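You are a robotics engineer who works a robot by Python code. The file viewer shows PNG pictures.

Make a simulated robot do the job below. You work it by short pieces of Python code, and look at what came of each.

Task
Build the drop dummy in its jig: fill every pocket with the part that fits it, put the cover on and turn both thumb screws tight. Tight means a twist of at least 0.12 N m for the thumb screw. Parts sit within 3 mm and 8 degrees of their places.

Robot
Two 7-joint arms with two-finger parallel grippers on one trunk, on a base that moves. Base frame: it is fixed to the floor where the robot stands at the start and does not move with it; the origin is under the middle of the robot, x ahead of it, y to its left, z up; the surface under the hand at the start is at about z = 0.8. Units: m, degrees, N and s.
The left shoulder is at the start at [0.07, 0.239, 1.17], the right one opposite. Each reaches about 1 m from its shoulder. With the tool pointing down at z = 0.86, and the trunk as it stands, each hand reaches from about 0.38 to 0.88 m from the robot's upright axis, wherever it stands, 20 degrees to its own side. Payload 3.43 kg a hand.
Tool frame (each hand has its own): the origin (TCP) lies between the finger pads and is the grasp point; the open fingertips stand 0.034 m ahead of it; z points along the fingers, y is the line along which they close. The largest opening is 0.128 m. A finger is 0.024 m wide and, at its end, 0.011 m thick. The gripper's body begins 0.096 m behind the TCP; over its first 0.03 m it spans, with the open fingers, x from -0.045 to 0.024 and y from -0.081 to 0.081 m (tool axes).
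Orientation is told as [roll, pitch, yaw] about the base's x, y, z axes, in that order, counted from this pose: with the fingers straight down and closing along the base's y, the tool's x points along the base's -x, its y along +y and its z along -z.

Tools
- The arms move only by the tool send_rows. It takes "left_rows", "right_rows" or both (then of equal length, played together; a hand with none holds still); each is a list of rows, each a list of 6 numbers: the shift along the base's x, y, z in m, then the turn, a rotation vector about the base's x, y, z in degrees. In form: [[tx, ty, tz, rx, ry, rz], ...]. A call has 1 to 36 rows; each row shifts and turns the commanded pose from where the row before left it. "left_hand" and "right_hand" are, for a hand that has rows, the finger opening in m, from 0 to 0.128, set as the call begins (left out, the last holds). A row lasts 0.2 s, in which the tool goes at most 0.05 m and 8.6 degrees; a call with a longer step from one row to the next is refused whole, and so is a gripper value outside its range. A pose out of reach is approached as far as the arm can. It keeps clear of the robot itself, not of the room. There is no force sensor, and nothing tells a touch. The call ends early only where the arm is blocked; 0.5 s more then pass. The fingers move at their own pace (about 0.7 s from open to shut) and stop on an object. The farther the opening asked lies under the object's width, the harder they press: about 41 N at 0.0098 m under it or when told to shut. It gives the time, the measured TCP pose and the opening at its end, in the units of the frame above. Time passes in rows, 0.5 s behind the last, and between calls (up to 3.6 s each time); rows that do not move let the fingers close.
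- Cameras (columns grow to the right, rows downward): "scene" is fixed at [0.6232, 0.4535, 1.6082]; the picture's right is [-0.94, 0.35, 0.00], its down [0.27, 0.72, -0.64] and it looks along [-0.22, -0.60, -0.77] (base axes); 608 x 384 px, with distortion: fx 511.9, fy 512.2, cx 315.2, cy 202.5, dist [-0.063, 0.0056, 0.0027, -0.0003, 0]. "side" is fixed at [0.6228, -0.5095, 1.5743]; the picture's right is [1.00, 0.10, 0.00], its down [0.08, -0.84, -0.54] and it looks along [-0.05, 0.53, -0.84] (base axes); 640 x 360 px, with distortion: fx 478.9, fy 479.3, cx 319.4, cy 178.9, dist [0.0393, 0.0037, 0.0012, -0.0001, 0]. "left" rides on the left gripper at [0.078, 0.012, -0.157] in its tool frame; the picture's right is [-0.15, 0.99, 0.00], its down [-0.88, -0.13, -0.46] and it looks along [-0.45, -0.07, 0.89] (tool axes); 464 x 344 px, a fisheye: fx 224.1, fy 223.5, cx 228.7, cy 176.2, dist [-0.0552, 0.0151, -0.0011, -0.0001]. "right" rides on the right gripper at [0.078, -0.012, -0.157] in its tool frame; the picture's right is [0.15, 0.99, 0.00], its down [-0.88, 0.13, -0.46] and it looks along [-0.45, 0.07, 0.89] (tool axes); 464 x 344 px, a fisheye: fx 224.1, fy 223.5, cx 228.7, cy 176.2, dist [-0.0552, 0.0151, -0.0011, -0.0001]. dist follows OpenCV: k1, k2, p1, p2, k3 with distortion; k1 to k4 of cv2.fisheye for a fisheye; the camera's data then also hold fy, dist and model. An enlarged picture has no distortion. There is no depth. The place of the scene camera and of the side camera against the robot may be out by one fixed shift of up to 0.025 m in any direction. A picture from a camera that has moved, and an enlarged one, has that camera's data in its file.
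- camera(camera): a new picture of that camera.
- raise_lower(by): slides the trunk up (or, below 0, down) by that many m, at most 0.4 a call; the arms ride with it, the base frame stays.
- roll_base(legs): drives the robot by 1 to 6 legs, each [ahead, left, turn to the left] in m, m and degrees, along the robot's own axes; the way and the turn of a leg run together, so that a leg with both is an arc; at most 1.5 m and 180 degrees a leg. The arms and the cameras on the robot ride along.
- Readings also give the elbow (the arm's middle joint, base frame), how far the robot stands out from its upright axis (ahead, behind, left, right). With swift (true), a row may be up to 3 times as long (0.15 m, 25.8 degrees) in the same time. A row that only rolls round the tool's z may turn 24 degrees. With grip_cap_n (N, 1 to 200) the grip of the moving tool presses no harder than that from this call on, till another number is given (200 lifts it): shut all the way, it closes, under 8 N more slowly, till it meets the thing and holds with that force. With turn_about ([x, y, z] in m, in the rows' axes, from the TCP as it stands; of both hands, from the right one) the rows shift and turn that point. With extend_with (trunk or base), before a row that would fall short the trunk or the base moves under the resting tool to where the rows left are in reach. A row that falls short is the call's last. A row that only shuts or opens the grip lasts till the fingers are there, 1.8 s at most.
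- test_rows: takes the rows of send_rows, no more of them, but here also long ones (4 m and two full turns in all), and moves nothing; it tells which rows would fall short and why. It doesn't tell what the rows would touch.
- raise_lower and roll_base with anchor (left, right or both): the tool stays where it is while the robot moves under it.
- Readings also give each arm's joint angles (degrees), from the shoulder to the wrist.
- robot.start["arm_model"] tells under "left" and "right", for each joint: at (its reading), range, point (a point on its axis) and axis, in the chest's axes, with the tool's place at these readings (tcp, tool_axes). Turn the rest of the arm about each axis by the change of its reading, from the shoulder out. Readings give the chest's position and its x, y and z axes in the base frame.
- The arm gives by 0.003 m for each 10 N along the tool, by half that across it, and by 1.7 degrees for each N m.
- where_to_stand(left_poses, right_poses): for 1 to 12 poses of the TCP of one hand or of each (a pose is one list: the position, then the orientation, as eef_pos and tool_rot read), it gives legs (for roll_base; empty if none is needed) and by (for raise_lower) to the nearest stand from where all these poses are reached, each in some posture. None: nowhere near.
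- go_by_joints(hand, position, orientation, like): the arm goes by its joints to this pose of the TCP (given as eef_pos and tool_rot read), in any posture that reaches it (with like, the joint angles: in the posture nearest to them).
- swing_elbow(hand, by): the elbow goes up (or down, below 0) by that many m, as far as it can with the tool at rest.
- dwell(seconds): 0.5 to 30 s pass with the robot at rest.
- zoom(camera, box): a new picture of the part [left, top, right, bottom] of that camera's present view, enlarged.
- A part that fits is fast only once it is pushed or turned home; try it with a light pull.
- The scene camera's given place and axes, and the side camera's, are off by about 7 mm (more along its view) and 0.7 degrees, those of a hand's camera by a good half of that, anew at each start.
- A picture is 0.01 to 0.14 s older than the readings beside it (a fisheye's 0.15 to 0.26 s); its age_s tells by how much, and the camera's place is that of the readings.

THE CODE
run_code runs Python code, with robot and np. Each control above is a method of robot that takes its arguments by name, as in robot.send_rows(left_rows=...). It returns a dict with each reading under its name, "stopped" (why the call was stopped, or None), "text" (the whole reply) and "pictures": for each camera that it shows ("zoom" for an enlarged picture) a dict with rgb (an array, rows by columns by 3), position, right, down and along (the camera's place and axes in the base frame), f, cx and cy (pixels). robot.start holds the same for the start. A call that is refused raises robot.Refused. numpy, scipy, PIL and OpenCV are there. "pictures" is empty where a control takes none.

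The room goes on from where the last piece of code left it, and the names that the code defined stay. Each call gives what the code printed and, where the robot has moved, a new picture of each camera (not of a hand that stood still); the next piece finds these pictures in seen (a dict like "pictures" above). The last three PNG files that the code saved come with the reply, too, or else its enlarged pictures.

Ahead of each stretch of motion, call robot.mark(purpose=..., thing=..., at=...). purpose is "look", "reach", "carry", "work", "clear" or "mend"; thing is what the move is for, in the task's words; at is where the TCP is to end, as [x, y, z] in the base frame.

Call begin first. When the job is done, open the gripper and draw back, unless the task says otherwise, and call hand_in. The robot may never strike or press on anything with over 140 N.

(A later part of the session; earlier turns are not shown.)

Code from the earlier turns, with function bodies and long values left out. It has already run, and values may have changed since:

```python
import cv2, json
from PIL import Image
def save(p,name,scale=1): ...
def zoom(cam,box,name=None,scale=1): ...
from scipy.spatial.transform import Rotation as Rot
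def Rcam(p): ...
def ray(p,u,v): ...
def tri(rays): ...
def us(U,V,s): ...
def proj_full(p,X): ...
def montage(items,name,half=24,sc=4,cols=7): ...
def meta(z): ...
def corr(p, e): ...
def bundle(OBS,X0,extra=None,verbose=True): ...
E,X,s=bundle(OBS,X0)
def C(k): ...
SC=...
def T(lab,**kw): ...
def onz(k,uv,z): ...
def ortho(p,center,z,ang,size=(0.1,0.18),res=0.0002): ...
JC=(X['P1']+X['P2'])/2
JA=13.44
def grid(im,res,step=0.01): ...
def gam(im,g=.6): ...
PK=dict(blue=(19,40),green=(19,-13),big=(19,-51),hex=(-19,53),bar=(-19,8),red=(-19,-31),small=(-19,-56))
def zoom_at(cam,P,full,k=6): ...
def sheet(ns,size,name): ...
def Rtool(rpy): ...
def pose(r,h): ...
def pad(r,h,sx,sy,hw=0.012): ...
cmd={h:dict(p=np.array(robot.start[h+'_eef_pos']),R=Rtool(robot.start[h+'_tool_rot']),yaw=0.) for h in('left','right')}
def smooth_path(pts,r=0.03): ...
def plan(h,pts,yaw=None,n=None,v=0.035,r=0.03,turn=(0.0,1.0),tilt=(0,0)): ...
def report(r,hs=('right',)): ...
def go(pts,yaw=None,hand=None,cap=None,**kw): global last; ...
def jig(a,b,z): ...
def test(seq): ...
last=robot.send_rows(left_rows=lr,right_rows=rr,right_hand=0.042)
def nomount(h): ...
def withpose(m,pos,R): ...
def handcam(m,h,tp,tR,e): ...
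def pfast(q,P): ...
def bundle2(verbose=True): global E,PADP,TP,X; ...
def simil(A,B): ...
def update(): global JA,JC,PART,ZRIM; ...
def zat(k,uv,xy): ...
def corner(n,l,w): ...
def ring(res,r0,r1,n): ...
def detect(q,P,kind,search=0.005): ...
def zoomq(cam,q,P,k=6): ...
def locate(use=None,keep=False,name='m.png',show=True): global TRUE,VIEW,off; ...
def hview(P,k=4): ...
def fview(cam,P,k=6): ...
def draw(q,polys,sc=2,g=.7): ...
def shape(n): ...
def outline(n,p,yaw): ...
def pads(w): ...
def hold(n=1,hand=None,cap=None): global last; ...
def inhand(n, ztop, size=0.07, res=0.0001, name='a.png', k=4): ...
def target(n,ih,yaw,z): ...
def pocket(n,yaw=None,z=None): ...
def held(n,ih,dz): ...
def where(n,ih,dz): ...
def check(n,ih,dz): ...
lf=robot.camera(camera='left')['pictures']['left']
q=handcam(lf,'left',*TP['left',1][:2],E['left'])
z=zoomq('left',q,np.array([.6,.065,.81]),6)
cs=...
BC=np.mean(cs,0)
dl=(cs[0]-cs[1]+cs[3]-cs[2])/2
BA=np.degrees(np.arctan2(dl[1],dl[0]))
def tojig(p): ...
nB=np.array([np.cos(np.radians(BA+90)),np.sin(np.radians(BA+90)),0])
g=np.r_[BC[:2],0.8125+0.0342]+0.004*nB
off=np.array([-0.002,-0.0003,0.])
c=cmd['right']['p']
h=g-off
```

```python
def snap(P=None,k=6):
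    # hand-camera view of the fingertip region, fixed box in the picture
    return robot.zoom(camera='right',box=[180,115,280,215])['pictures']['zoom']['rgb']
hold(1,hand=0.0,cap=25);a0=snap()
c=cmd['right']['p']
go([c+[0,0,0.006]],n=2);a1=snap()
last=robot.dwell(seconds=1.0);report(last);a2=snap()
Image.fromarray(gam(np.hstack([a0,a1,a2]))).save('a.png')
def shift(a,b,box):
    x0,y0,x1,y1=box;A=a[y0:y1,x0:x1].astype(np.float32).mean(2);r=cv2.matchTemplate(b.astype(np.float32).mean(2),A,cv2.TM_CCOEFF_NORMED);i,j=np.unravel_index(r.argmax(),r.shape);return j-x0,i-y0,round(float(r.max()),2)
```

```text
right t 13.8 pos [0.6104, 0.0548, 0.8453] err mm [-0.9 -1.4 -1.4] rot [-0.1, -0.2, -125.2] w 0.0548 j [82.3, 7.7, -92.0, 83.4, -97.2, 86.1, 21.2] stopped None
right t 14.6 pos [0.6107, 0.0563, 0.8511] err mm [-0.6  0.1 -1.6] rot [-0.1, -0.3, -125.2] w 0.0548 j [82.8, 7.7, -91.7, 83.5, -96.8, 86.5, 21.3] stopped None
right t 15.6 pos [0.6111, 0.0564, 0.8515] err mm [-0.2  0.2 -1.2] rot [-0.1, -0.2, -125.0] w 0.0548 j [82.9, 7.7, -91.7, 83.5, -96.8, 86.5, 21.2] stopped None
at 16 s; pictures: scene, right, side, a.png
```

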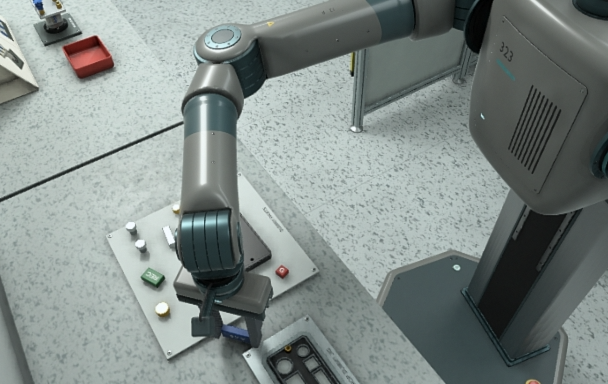

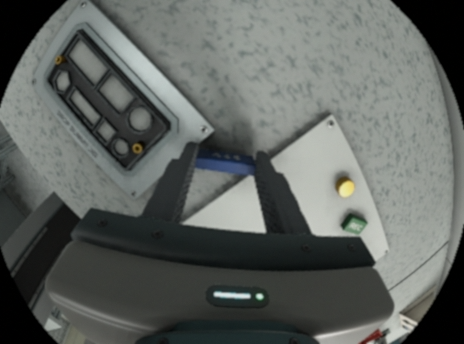

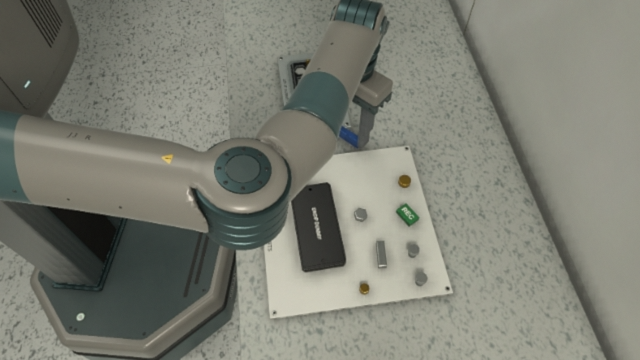

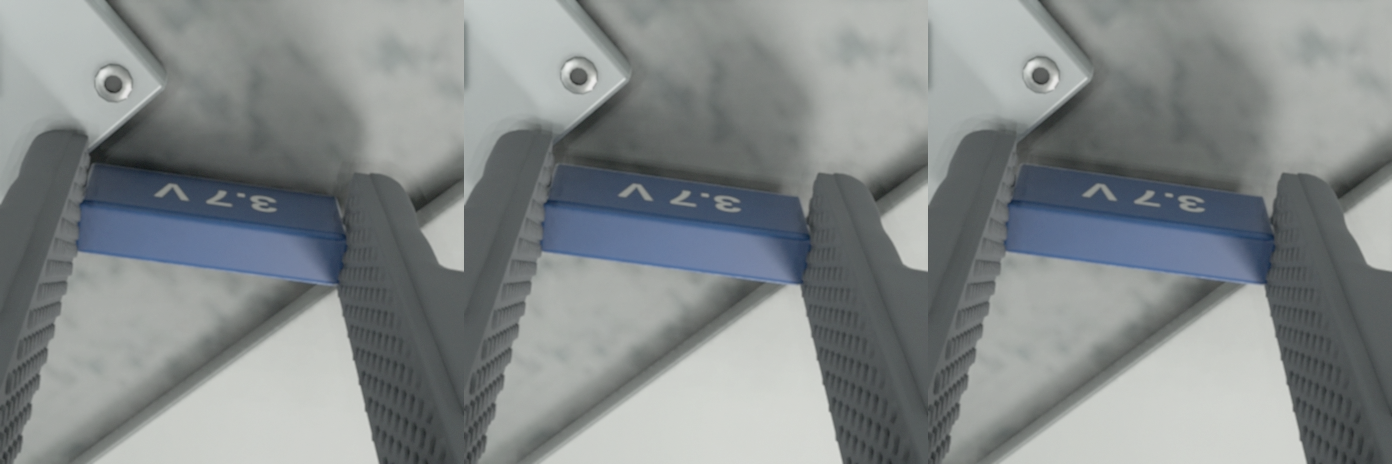

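```python
def plan_pose(pts,Rt,yaw,pivot=(0,0,0),n=12,r=0.02,turn=(0,1)):
    c=cmd['right'];pv=np.array(pivot,float);P=smooth_path([c['p']+c['R']@pv]+list(pts),r)
    s=np.r_[0,np.cumsum(np.linalg.norm(np.diff(P,axis=0),axis=1))];L=s[-1]
    t=np.arange(n+1)/n;w=np.minimum(1,np.minimum(t[:-1]+.5/n,1-t[:-1]-.5/n)/.22);u=np.r_[0,np.cumsum(w)]/w.sum()
    Q=np.array([np.interp(u*L,s,P[:,k]) for k in range(3)]).T
    a=np.clip((u-turn[0])/(turn[1]-turn[0]),0,1);rv=Rot.from_matrix(Rt@c['R'].T).as_rotvec()
    Rs=[Rot.from_rotvec(rv*k).as_matrix()@c['R'] for k in a];Q=np.array([q-R@pv for q,R in zip(Q,Rs)])
    rows=[list(map(float,np.r_[Q[i+1]-Q[i],np.degrees(Rot.from_matrix(Rs[i+1]@Rs[i].T).as_rotvec())])) for i in range(n)]
    return rows,dict(p=Q[-1],R=Rs[-1],yaw=yaw)
ax=np.array([np.cos(np.radians(BA)),np.sin(np.radians(BA)),0])
Rt=Rot.from_rotvec(ax*np.radians(60)).as_matrix()@cmd['right']['R']
pv=(-0.0107,0,0.0466);e0=cmd['right']['p']+cmd['right']['R']@np.array(pv);Ed=np.array([0.635,-0.02,0.8077+0.003])
rows,new=plan_pose([[e0[0],e0[1],0.826],[Ed[0],Ed[1],0.826],Ed],Rt,cmd['right']['yaw'],pv,n=13,r=0.01,turn=(.1,.9))
print(np.abs(np.array(rows)).max(0),new['p']);tr=robot.test_rows(right_rows=rows)['text'];print(tr)
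if 'every row' in tr:
    robot.mark(purpose='mend',thing='fallen blue 3.7 V battery part',at=new['p'].tolist())
    last=robot.send_rows(right_rows=rows);cmd['right']=new;report(last)
    locate();print('edge',TRUE[0]+TRUE[1]@np.array(pv))
    Image.fromarray(np.vstack([draw(fview(c,Ed),pads(0.0548),1.5)[:,:900] for c in('scene','side')])).save('b.png');Image.fromarray(gam(snap())).save('a.png')
```

```text
[1.47959922e-03 1.41616399e-02 9.58974291e-03 6.03265421e+00
 4.27091067e+00 3.51331663e-15] [ 0.61477247 -0.04857135  0.84326647]
every row is in reach
right t 18.7 pos [0.6143, -0.0479, 0.8431] err mm [-0.5  0.7 -0.2] rot [0.3, 60.0, -124.8] w 0.0548 j [56.2, 44.7, -79.7, 115.1, -142.3, 30.5, 28.8] stopped None
true [ 0.6139 -0.0485  0.8429] off [-0.82  0.1  -0.38] rot err [-0.13 -0.24  0.04] sd [0.25 0.19 0.22] {'J1': 0.2, 'J3': 0.2, 'J4': 0.4, 'T3': 0.1, 'T4': 0.2}
edge [ 0.63429167 -0.01995946  0.81033865]
at 19 s; pictures: scene, right, side, m.png, b.png, a.png
```

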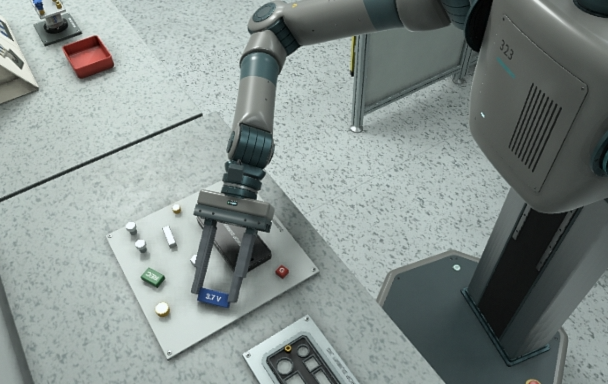

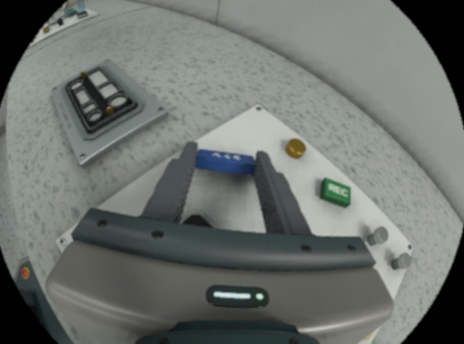

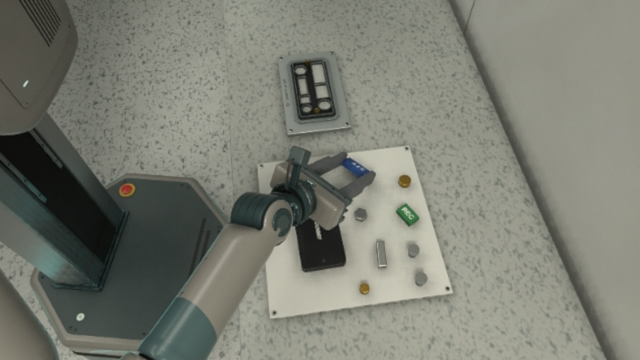

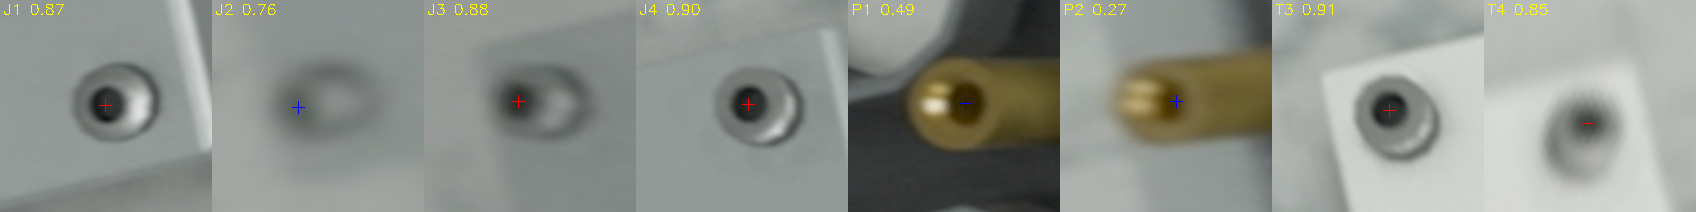

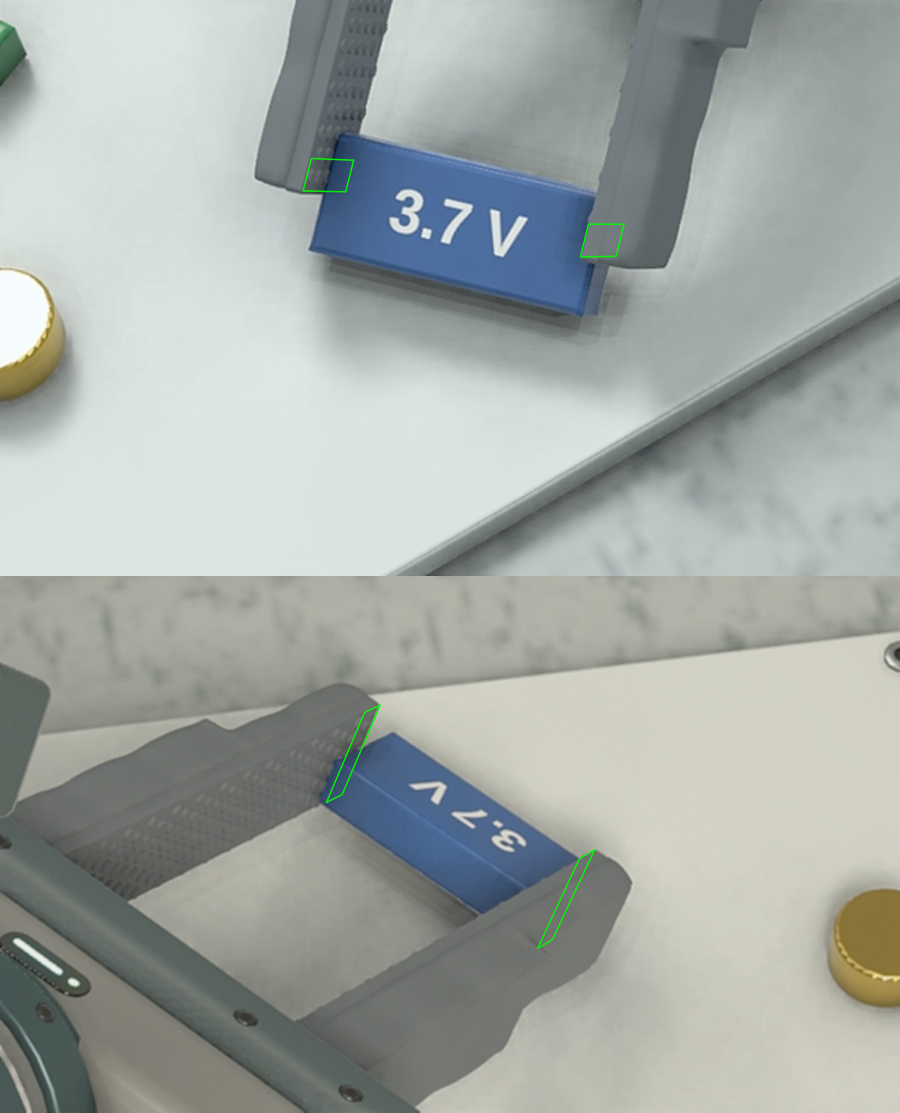

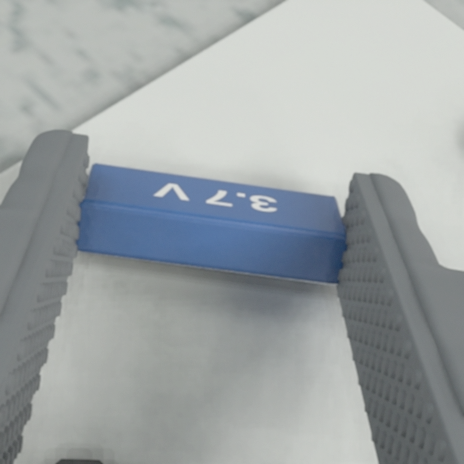

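```python
c=cmd['right']['p']
go([c+[0,0,-0.0025]],n=1) if False else None
last=robot.send_rows(right_rows=[[0,0,-0.0025,0,0,0]]);cmd['right']['p']=c+[0,0,-0.0025]
hold(1,hand=0.07)
zoom('side',[310,135,410,195],'s_b3',1.5);zoom('scene',[165,265,265,325],'c_b3',1.5);SC['s_b3']=SC['c_b3']=1.5
```

```text
right t 20.0 pos [0.6146, -0.0477, 0.8402] err mm [-0.2  0.9 -0.6] rot [0.2, 59.8, -124.9] w 0.07 j [56.0, 44.7, -79.7, 115.0, -142.3, 30.4, 28.6] stopped None
at 20 s; pictures: scene, right, side, s_b3.png, c_b3.png
```

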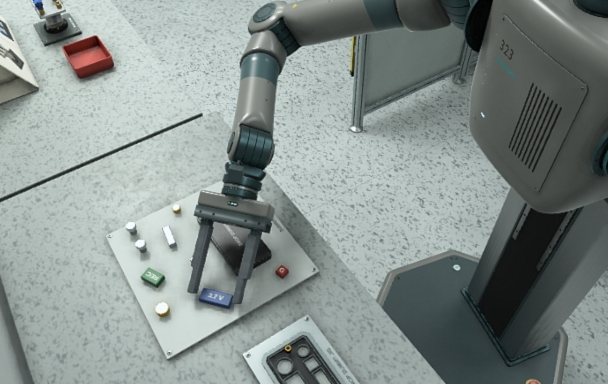

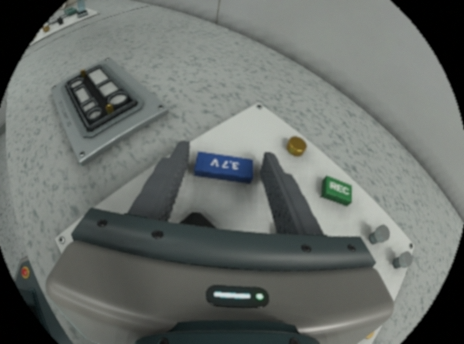

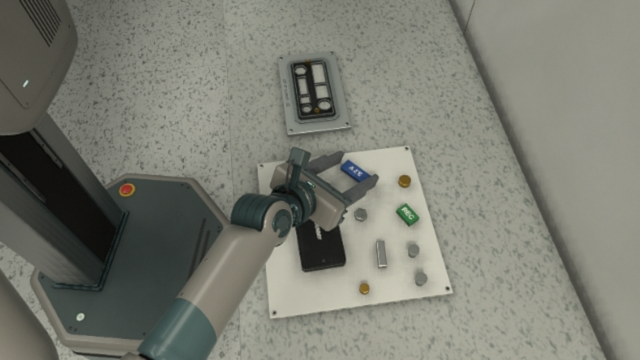

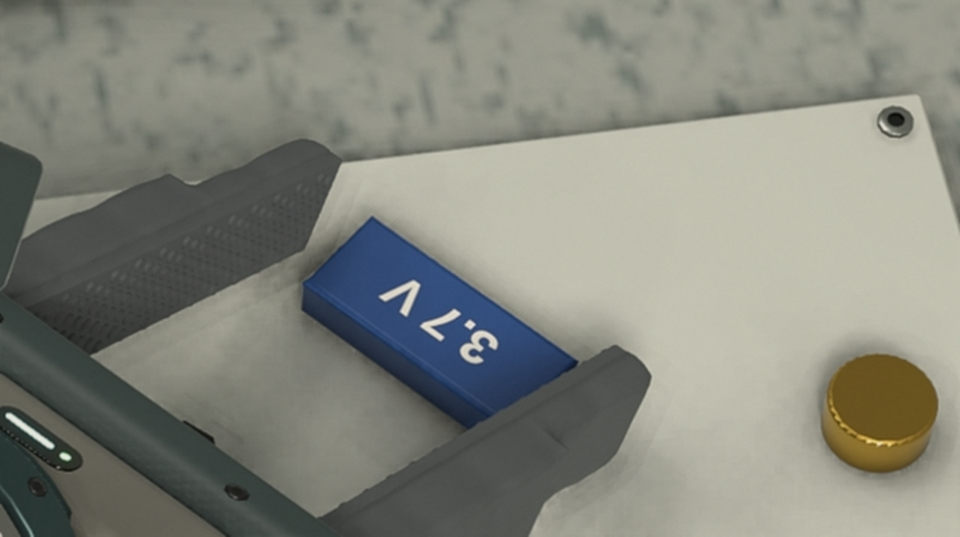

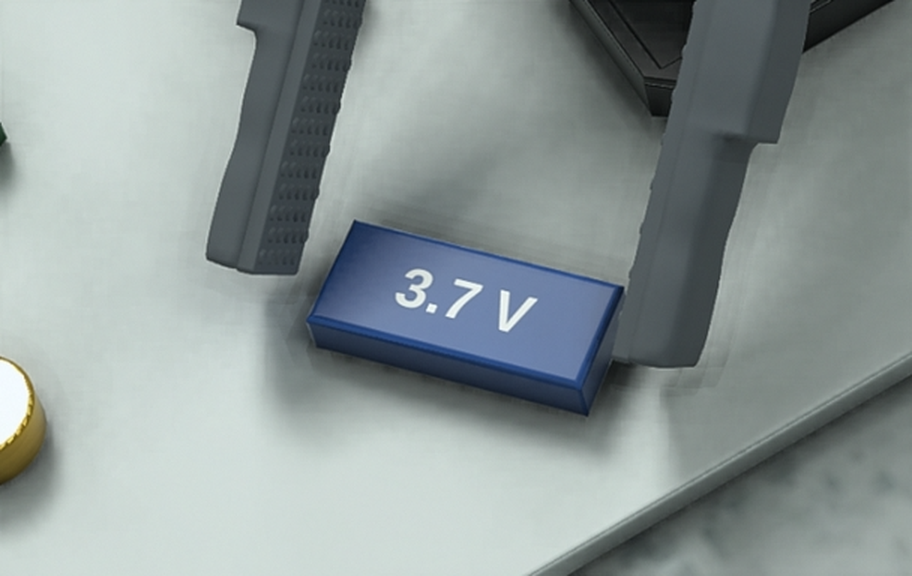

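```python
cs=[onz('c_b3',uv,0.8190) for uv in [(355,220),(625,287),(581,389),(307,321)]]
bc=np.mean(cs,0);dl=(cs[0]-cs[1]+cs[3]-cs[2])/2;ba=np.degrees(np.arctan2(dl[1],dl[0]));print(bc,ba,np.linalg.norm(dl),np.linalg.norm(cs[0]-cs[3]))
PART['blue']=(bc,ba);ZT=0.8077
pv=(0,0,0.0342);e0=cmd['right']['p']+cmd['right']['R']@np.array(pv);off=np.array([-0.001,-0.0002,-0.0005])
Ed=np.r_[bc[:2],ZT+0.0028]-off
rows1,new1=plan_pose([[e0[0],e0[1],0.85],[Ed[0],Ed[1],0.85],Ed],Rtool([0,0,ba]),ba,pv,n=24,r=0.004,turn=(.22,.68))
# own timing: quick rise, turn high up, straight descent
def timed(keys,n):
    t=np.linspace(0,1,n+1);out=[]
    for (t0,t1) in keys:
        a=np.clip((t-t0)/(t1-t0),0,1);out.append(a*a*(3-2*a)*.5+a*.5)
    return out
n=21;up,tn,dn=timed([(0,.25),(.08,.86),(.7,1)],n);c=cmd['right'];rv=Rot.from_matrix(Rtool([0,0,ba])@c['R'].T).as_rotvec()
Rs=[Rot.from_rotvec(rv*k).as_matrix()@c['R'] for k in tn]
Q=np.array([np.r_[e0[:2]+(Ed[:2]-e0[:2])*k,e0[2]+(0.848-e0[2])*a+(Ed[2]-0.848)*b]-R@np.array(pv) for a,k,b,R in zip(up,tn,dn,Rs)])
rows=[list(map(float,np.r_[Q[i+1]-Q[i],np.degrees(Rot.from_matrix(Rs[i+1]@Rs[i].T).as_rotvec())])) for i in range(n)]
low=[min((q+R@np.array([x,y,.0342]))[2] for x in(-.012,.012) for y in(-.046,-.035,.035,.046)) for q,R in zip(Q,Rs)]
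print(np.round(low,3),np.round(tn,2),max(np.linalg.norm(r[3:]) for r in rows));tr=robot.test_rows(right_rows=rows)['text'];print(tr)
```

```text
[ 0.62748616 -0.02828248  0.819     ] -35.96393352592403 0.05568510069094128 0.022736299242458985
[0.813 0.817 0.822 0.826 0.83  0.833 0.832 0.832 0.831 0.832 0.832 0.833
 0.835 0.837 0.84  0.841 0.838 0.834 0.828 0.821 0.815 0.811] [0.   0.   0.01 0.05 0.1  0.15 0.22 0.29 0.36 0.43 0.51 0.59 0.66 0.73
 0.8  0.86 0.92 0.96 1.   1.   1.   1.  ] 7.917951976433617
every row is in reach
at 20 s; pictures: scene, side
```

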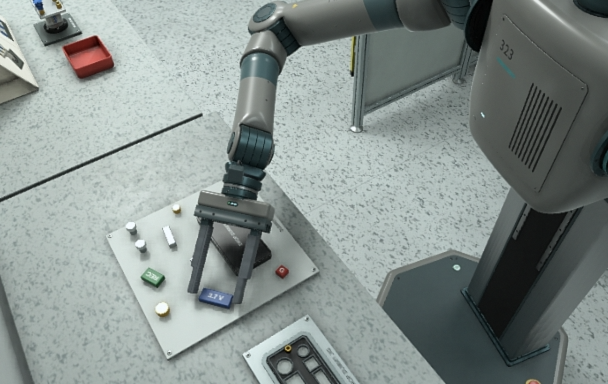

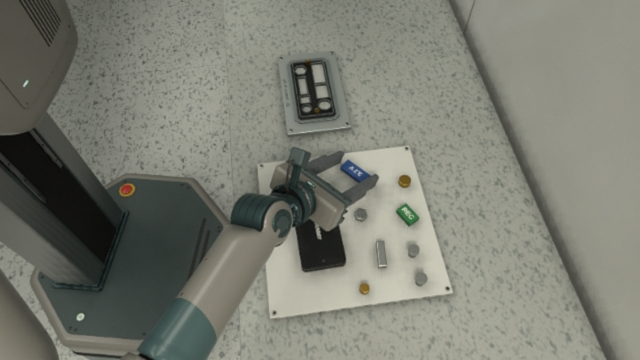

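```python
robot.mark(purpose='mend',thing='blue 3.7 V battery part',at=Q[-1].tolist())
last=robot.send_rows(right_rows=rows);cmd['right']=dict(p=Q[-1],R=Rs[-1],yaw=ba);report(last)
def atpart(n):
    locate();P,y=PART[n];d=P-TRUE[0];t=np.radians(cmd['right']['yaw'])
    print('part in hand axes: along %.2f across %.2f; tips over tray %.2f'%((d[0]*np.cos(t)+d[1]*np.sin(t))*1e3,(-d[0]*np.sin(t)+d[1]*np.cos(t))*1e3,(TRUE[0][2]-PADP[2]-ZT)*1e3))
    Image.fromarray(draw(hview(P),[(outline(n,P,y),(255,0,0))]+pads(last['right_width']),1.5)).save('a.png')
atpart('blue')
```

```text
right t 24.6 pos [0.6282, -0.0263, 0.8447] err mm [-0.3  1.8 -0.5] rot [0.1, 0.0, -36.0] w 0.07 j [94.5, 15.0, -111.0, 88.1, -84.9, 70.1, -72.5] stopped None
true [ 0.6283 -0.0284  0.8462] off [-0.21 -0.31  0.98] rot err [ 0.14 -0.01 -0.01] sd [0.09 0.1  0.11] {'J4': 0.5, 'P1': 0.4, 'T1': 0.3, 'T3': 0.2, 'H1': 0.3, 'H2': 0.3}
part in hand axes: along -0.71 across -0.37; tips over tray 4.25
at 25 s; pictures: scene, right, side, m.png, a.png
```

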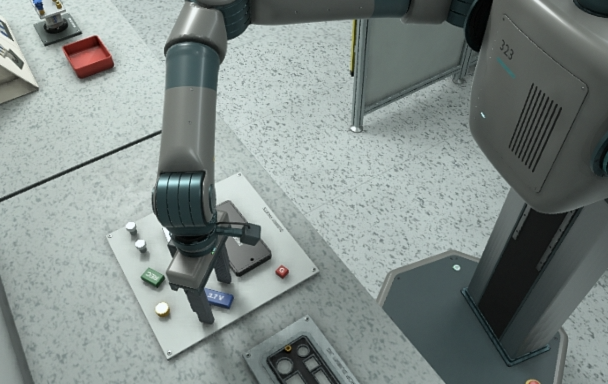

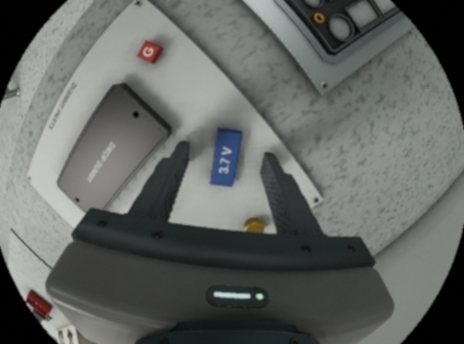

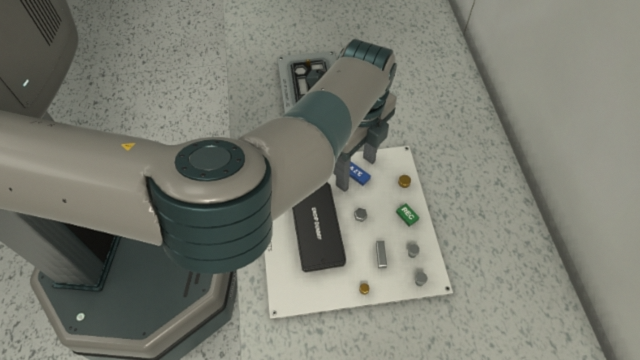

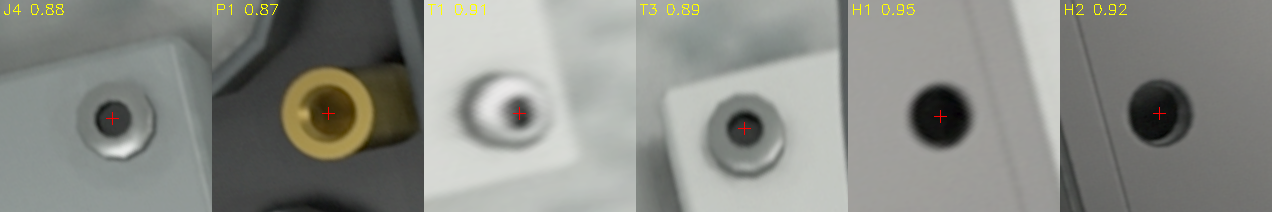

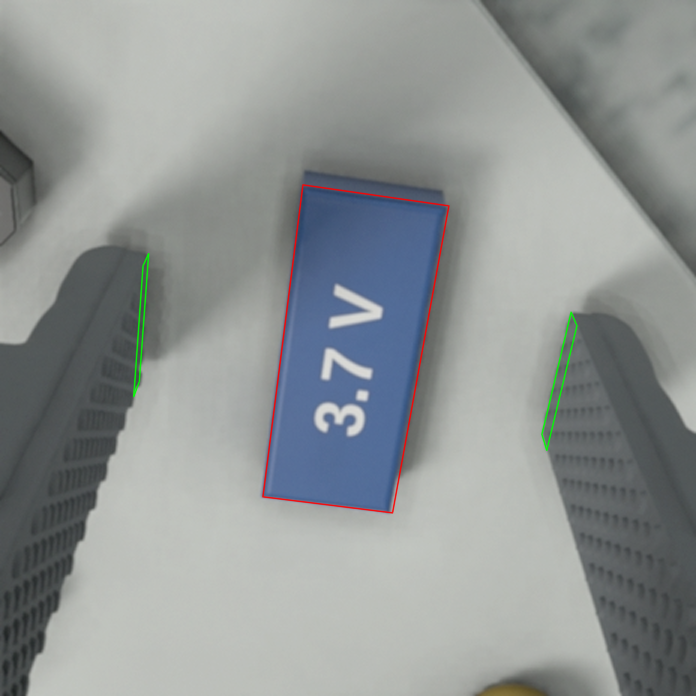

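```python
c=cmd['right']['p']
go([c+[0,0,-0.0017]],n=1,hand=0.034)
hold(1,hand=0.0,cap=25);a0=snap()
locate(show=False);DZ=TRUE[0][2]-ZT;print('DZ',DZ);inhand('blue',0.8192,name='b.png')
robot.mark(purpose='carry',thing='blue 3.7 V battery part',at=target('blue',(0,0),JA-90,ZRIM+DZ-0.002).tolist())
go([cmd['right']['p']+[0,0,0.008]],n=2);a1=snap()
Image.fromarray(gam(np.hstack([a0,a1]))).save('a.png')
```

```text
right t 25.9 pos [0.628, -0.0285, 0.8421] err mm [-0.5 -0.4 -1.4] rot [-0.1, 0.0, -36.0] w 0.0339 j [94.3, 14.9, -111.1, 87.8, -84.9, 70.2, -72.7] stopped None
right t 26.9 pos [0.6285, -0.0285, 0.8425] err mm [ 0.  -0.4 -1. ] rot [-0.2, 0.0, -36.0] w 0.0219 j [94.3, 14.9, -111.1, 87.8, -84.8, 70.4, -72.8] stopped None
true [ 0.6283 -0.0282  0.8424] off [-0.16 -0.14 -1.09] rot err [-0.12  0.29 -0.  ] sd [0.09 0.1  0.11] {'J4': 0.5, 'P1': 0.5, 'T1': 0.3, 'T3': 0.2, 'H1': 0.4, 'H2': 0.3}
DZ 0.03471257390304683
right t 27.8 pos [0.628, -0.028, 0.8513] err mm [-0.5  0.1 -0.2] rot [-0.2, 0.0, -36.0] w 0.0219 j [95.0, 15.1, -110.7, 88.1, -84.3, 71.0, -72.8] stopped None
at 28 s; pictures: scene, right, side, b.png, a.png
```

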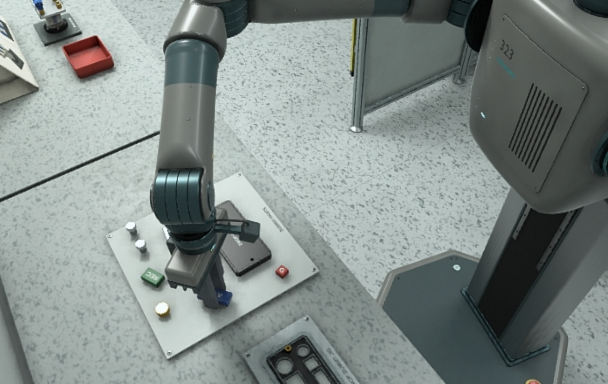

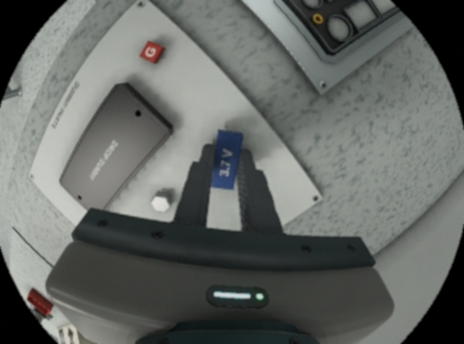

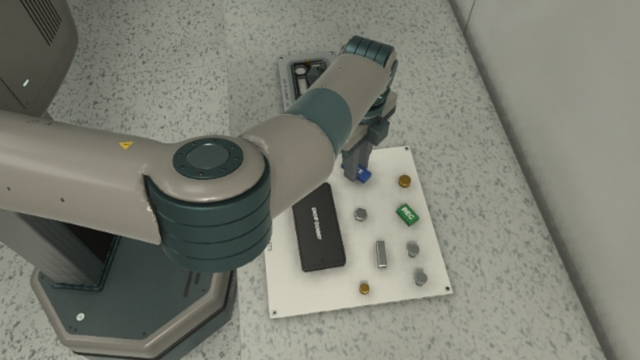

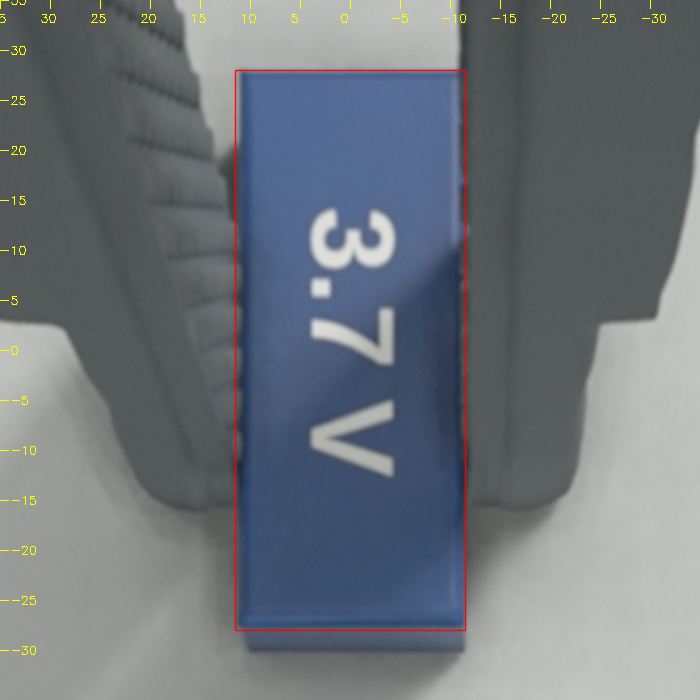

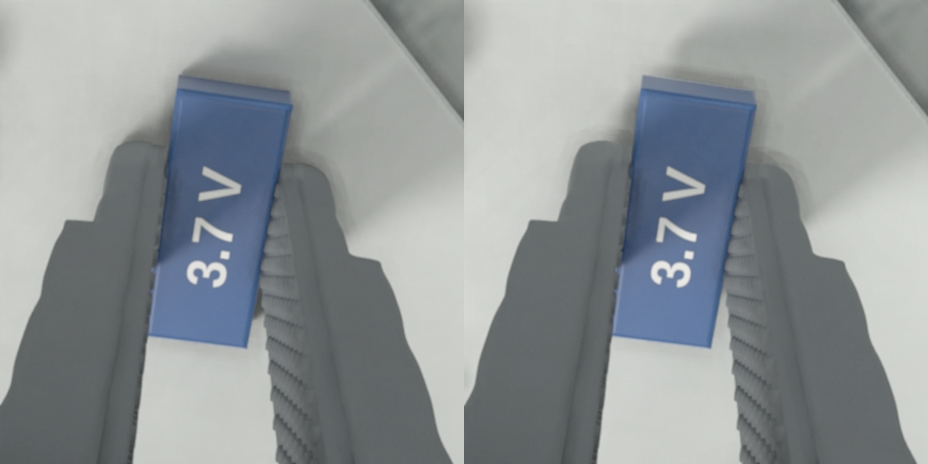

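```python
def go(pts,yaw=None,hand=None,cap=None,settle=1,**kw):
    global last
    rows,new=plan('right',pts,yaw,**kw); a={}
    if hand is not None: a['right_hand']=hand
    if cap is not None: a['grip_cap_n']=cap
    last=robot.send_rows(right_rows=rows+[[0.]*6]*settle,**a); cmd['right']=new; report(last); return last
IH=(0,-0.25);YAW=JA-90;off=np.array([-0.0005,0,-0.001])
tg=target('blue',IH,YAW,ZRIM+DZ+0.006);c=cmd['right']['p'];h=tg-off
go([[c[0],c[1],0.876],[h[0],h[1],0.876],h],YAW,r=0.02,v=0.03,turn=(.05,.88))
JL=['J1','J2','J3','J4','P1','P2','T2','T3']
def check(n,ih,dz):
    d=where(n,ih,dz);P=jig(*PK[n],ZRIM+.004)
    pl=[(pocket(n),(255,0,0)),(held(n,ih,dz-0.0116),(0,255,0))]
    Image.fromarray(draw(hview(P),pl)).save('a.png');return d
locate(JL);d=check('blue',IH,DZ)
```

```text
right t 31.0 pos [0.5343, 0.2192, 0.8601] err mm [-1.   1.4  0.5] rot [0.0, -0.1, -76.4] w 0.0219 j [95.3, -14.5, -109.0, 73.9, -79.0, 72.0, -17.8] stopped None
true [0.5356 0.2179 0.8608] off [0.23 0.03 1.14] rot err [0.07 0.04 0.15] sd [0.42 0.35 0.56] {'J2': 0.1, 'J3': 0.1}
part bottom vs pocket: a 0.71 b -0.09 z 8.14 mm; xy [0.71 0.08] yaw -76.5
at 31 s; pictures: scene, right, side, m.png, a.png
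```

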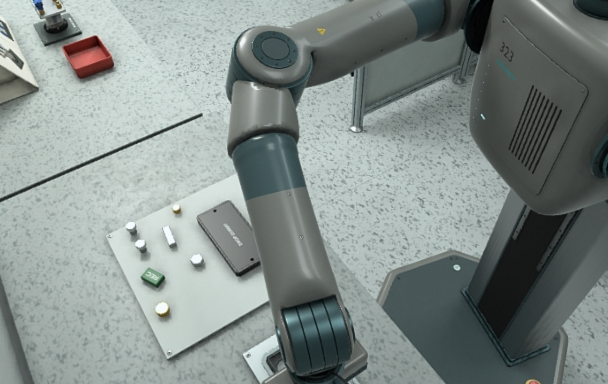

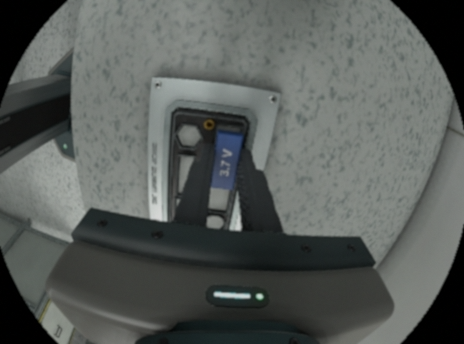

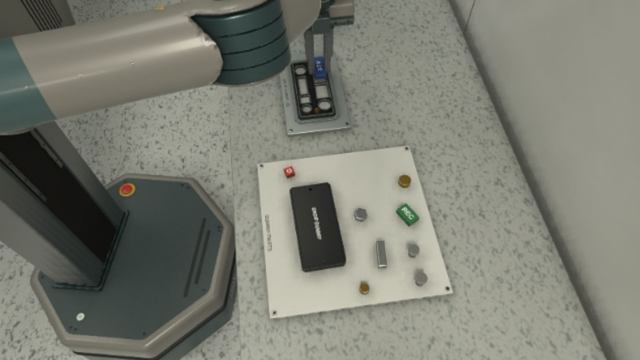

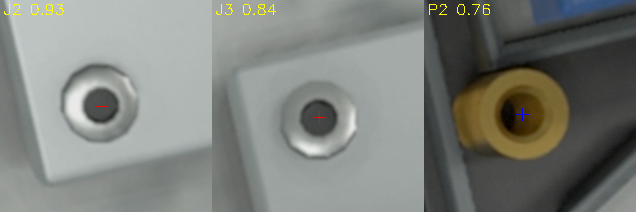

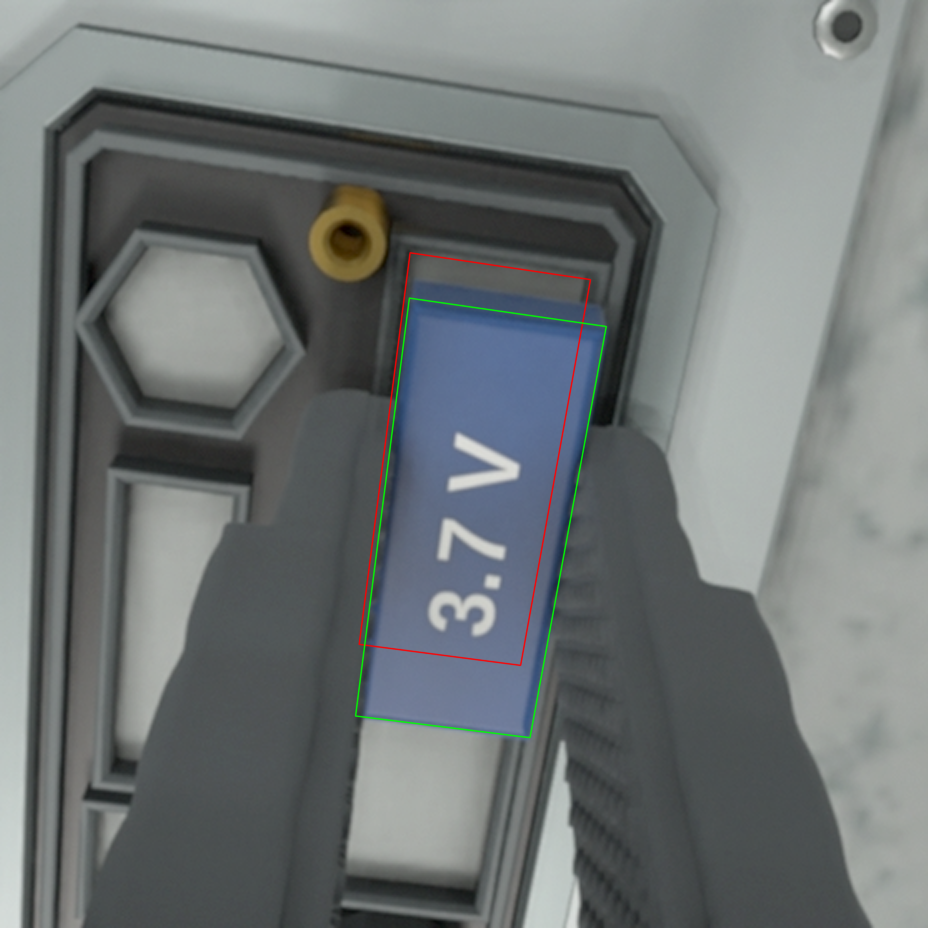

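```python
import inspect
def detect(q,P,kind,search=0.005):
    res=0.0001;half=search+0.0056
    im=ortho(q,P,P[2],0,(2*half,2*half),res).astype(np.float32);n=54
    if kind=='P':
        g=(im[...,0]+im[...,1])/2-im[...,2]; g=np.clip(g,0,np.percentile(g,93)); t=ring(res,0.0029,0.0046,n)+0.6*ring(res,0,0.0029,n);mask=ring(res,0,0.0053,n)
        g=g+0.5*np.clip(im.mean(2),0,np.percentile(im.mean(2),60))
    elif kind=='H':
        g=im.mean(2); t=1-ring(res,0,0.0031,n);mask=ring(res,0,0.0045,n)
    else:
        g=im.mean(2); g=np.minimum(g,np.percentile(g,40)); t=1-ring(res,0,0.00165,n);mask=ring(res,0,0.0027,n)
    if kind=='P':
        g=(im[...,0]+im[...,1])/2-im[...,2]*0.7; t=ring(res,0.0029,0.0045,n);mask=ring(res,0,0.0053,n)
    t=(t-(t*mask).sum()/mask.sum())*mask;t/=np.sqrt((t*t).sum())
    num=cv2.matchTemplate(g,t,cv2.TM_CCORR);m1=cv2.matchTemplate(g,mask,cv2.TM_CCORR);m2=cv2.matchTemplate(g*g,mask,cv2.TM_CCORR)
    sc=num/np.sqrt(np.maximum(m2-m1*m1/mask.sum(),0)+mask.sum()*4)
    i,j=np.unravel_index(np.argmax(sc),sc.shape);H=im.shape[0];di=dj=0
    if 0<i<sc.shape[0]-1 and 0<j<sc.shape[1]-1:
        di=.5*(sc[i-1,j]-sc[i+1,j])/(sc[i-1,j]-2*sc[i,j]+sc[i+1,j]);dj=.5*(sc[i,j-1]-sc[i,j+1])/(sc[i,j-1]-2*sc[i,j]+sc[i,j+1])
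    Q=np.array(P)+np.array([(H/2-(i+di+n))*res,(H/2-(j+dj+n))*res,0])
    return Q,sc[i,j]+(0.1 if kind=='P' else 0),im.astype(np.uint8),(j+dj+n,i+di+n)
locate(JL);d=check('blue',IH,DZ)
def sidecheck(n,ih,dz,w):
    P=jig(*PK[n],ZRIM+.004);pl=[(pocket(n),(255,0,0)),(held(n,ih,dz-0.0116),(0,255,0)),(held(n,ih,dz),(255,255,0))]
    Image.fromarray(draw(fview('side',P,8),pl,2)).save('b.png')
sidecheck('blue',IH,DZ,0.0219)
```

```text
true [0.5357 0.2178 0.8608] off [ 0.33 -0.06  1.17] rot err [0.14 0.09 0.17] sd [0.21 0.33 0.53] {'J2': 0.4, 'J3': 0.4, 'P2': 0.6}
part bottom vs pocket: a 0.76 b -0.16 z 8.17 mm; xy [0.77 0.02] yaw -76.48
at 31 s; pictures: m.png, a.png, b.png
```

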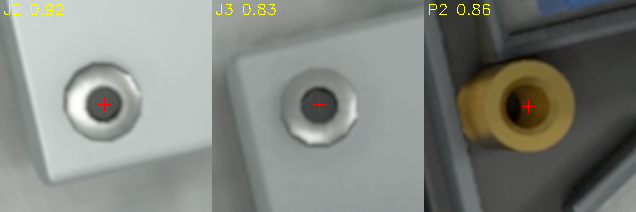

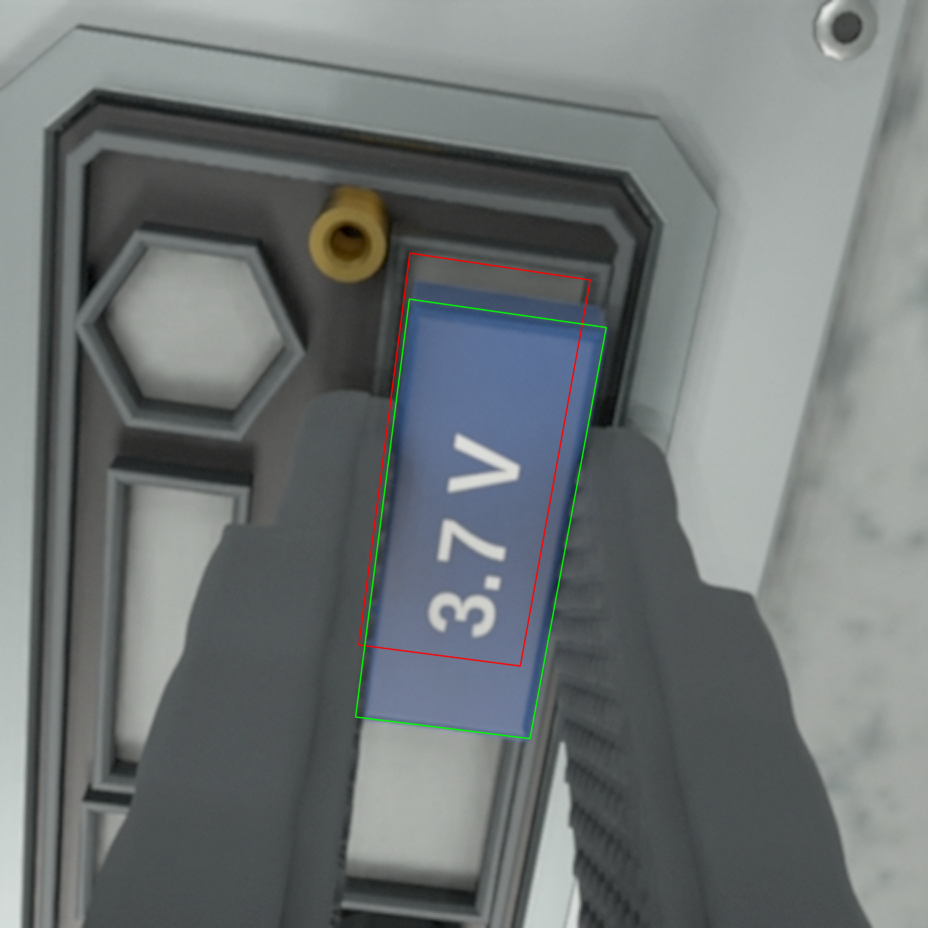

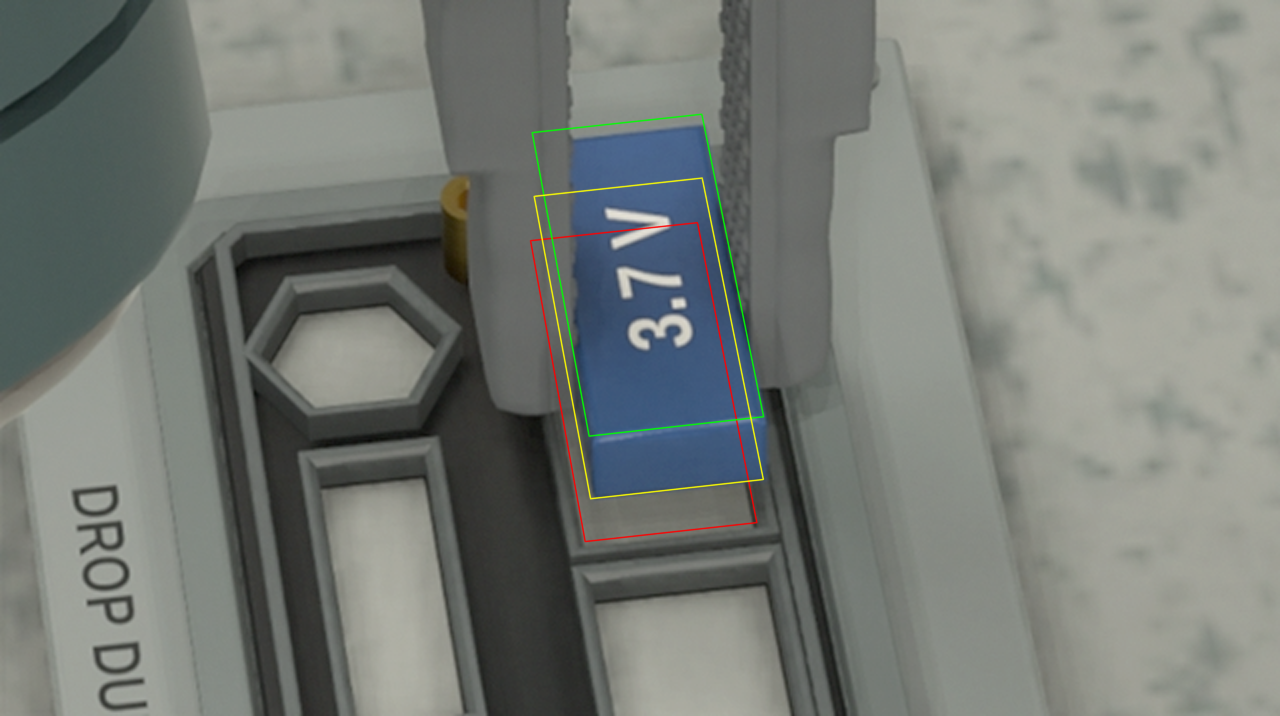

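```python
def ab(a,b,z=0):
    t=np.radians(JA);return np.array([a*np.cos(t)-b*np.sin(t),a*np.sin(t)+b*np.cos(t),z])*1e-3
c=cmd['right']['p']
go([c+ab(-.85,.4,-3),c+ab(-.85,.4,-7.8)],n=3,r=0.002)
locate(JL);d=check('blue',IH,DZ);sidecheck('blue',IH,DZ,0.0219)
```

```text
right t 31.9 pos [0.5335, 0.2196, 0.8534] err mm [-0.9  1.6  1.6] rot [0.1, 0.0, -76.4] w 0.0219 j [94.8, -14.5, -109.4, 74.1, -79.6, 71.4, -17.4] stopped None
true [0.5345 0.2186 0.8529] off [0.1  0.6  1.04] rot err [0.16 0.16 0.22] sd [0.17 0.28 0.52] {'J2': 0.4, 'J3': 0.5, 'P2': 0.7}
part bottom vs pocket: a -0.19 b 0.96 z 0.24 mm; xy [-0.41  0.89] yaw -76.43
at 32 s; pictures: scene, right, side, m.png, a.png, b.png
```

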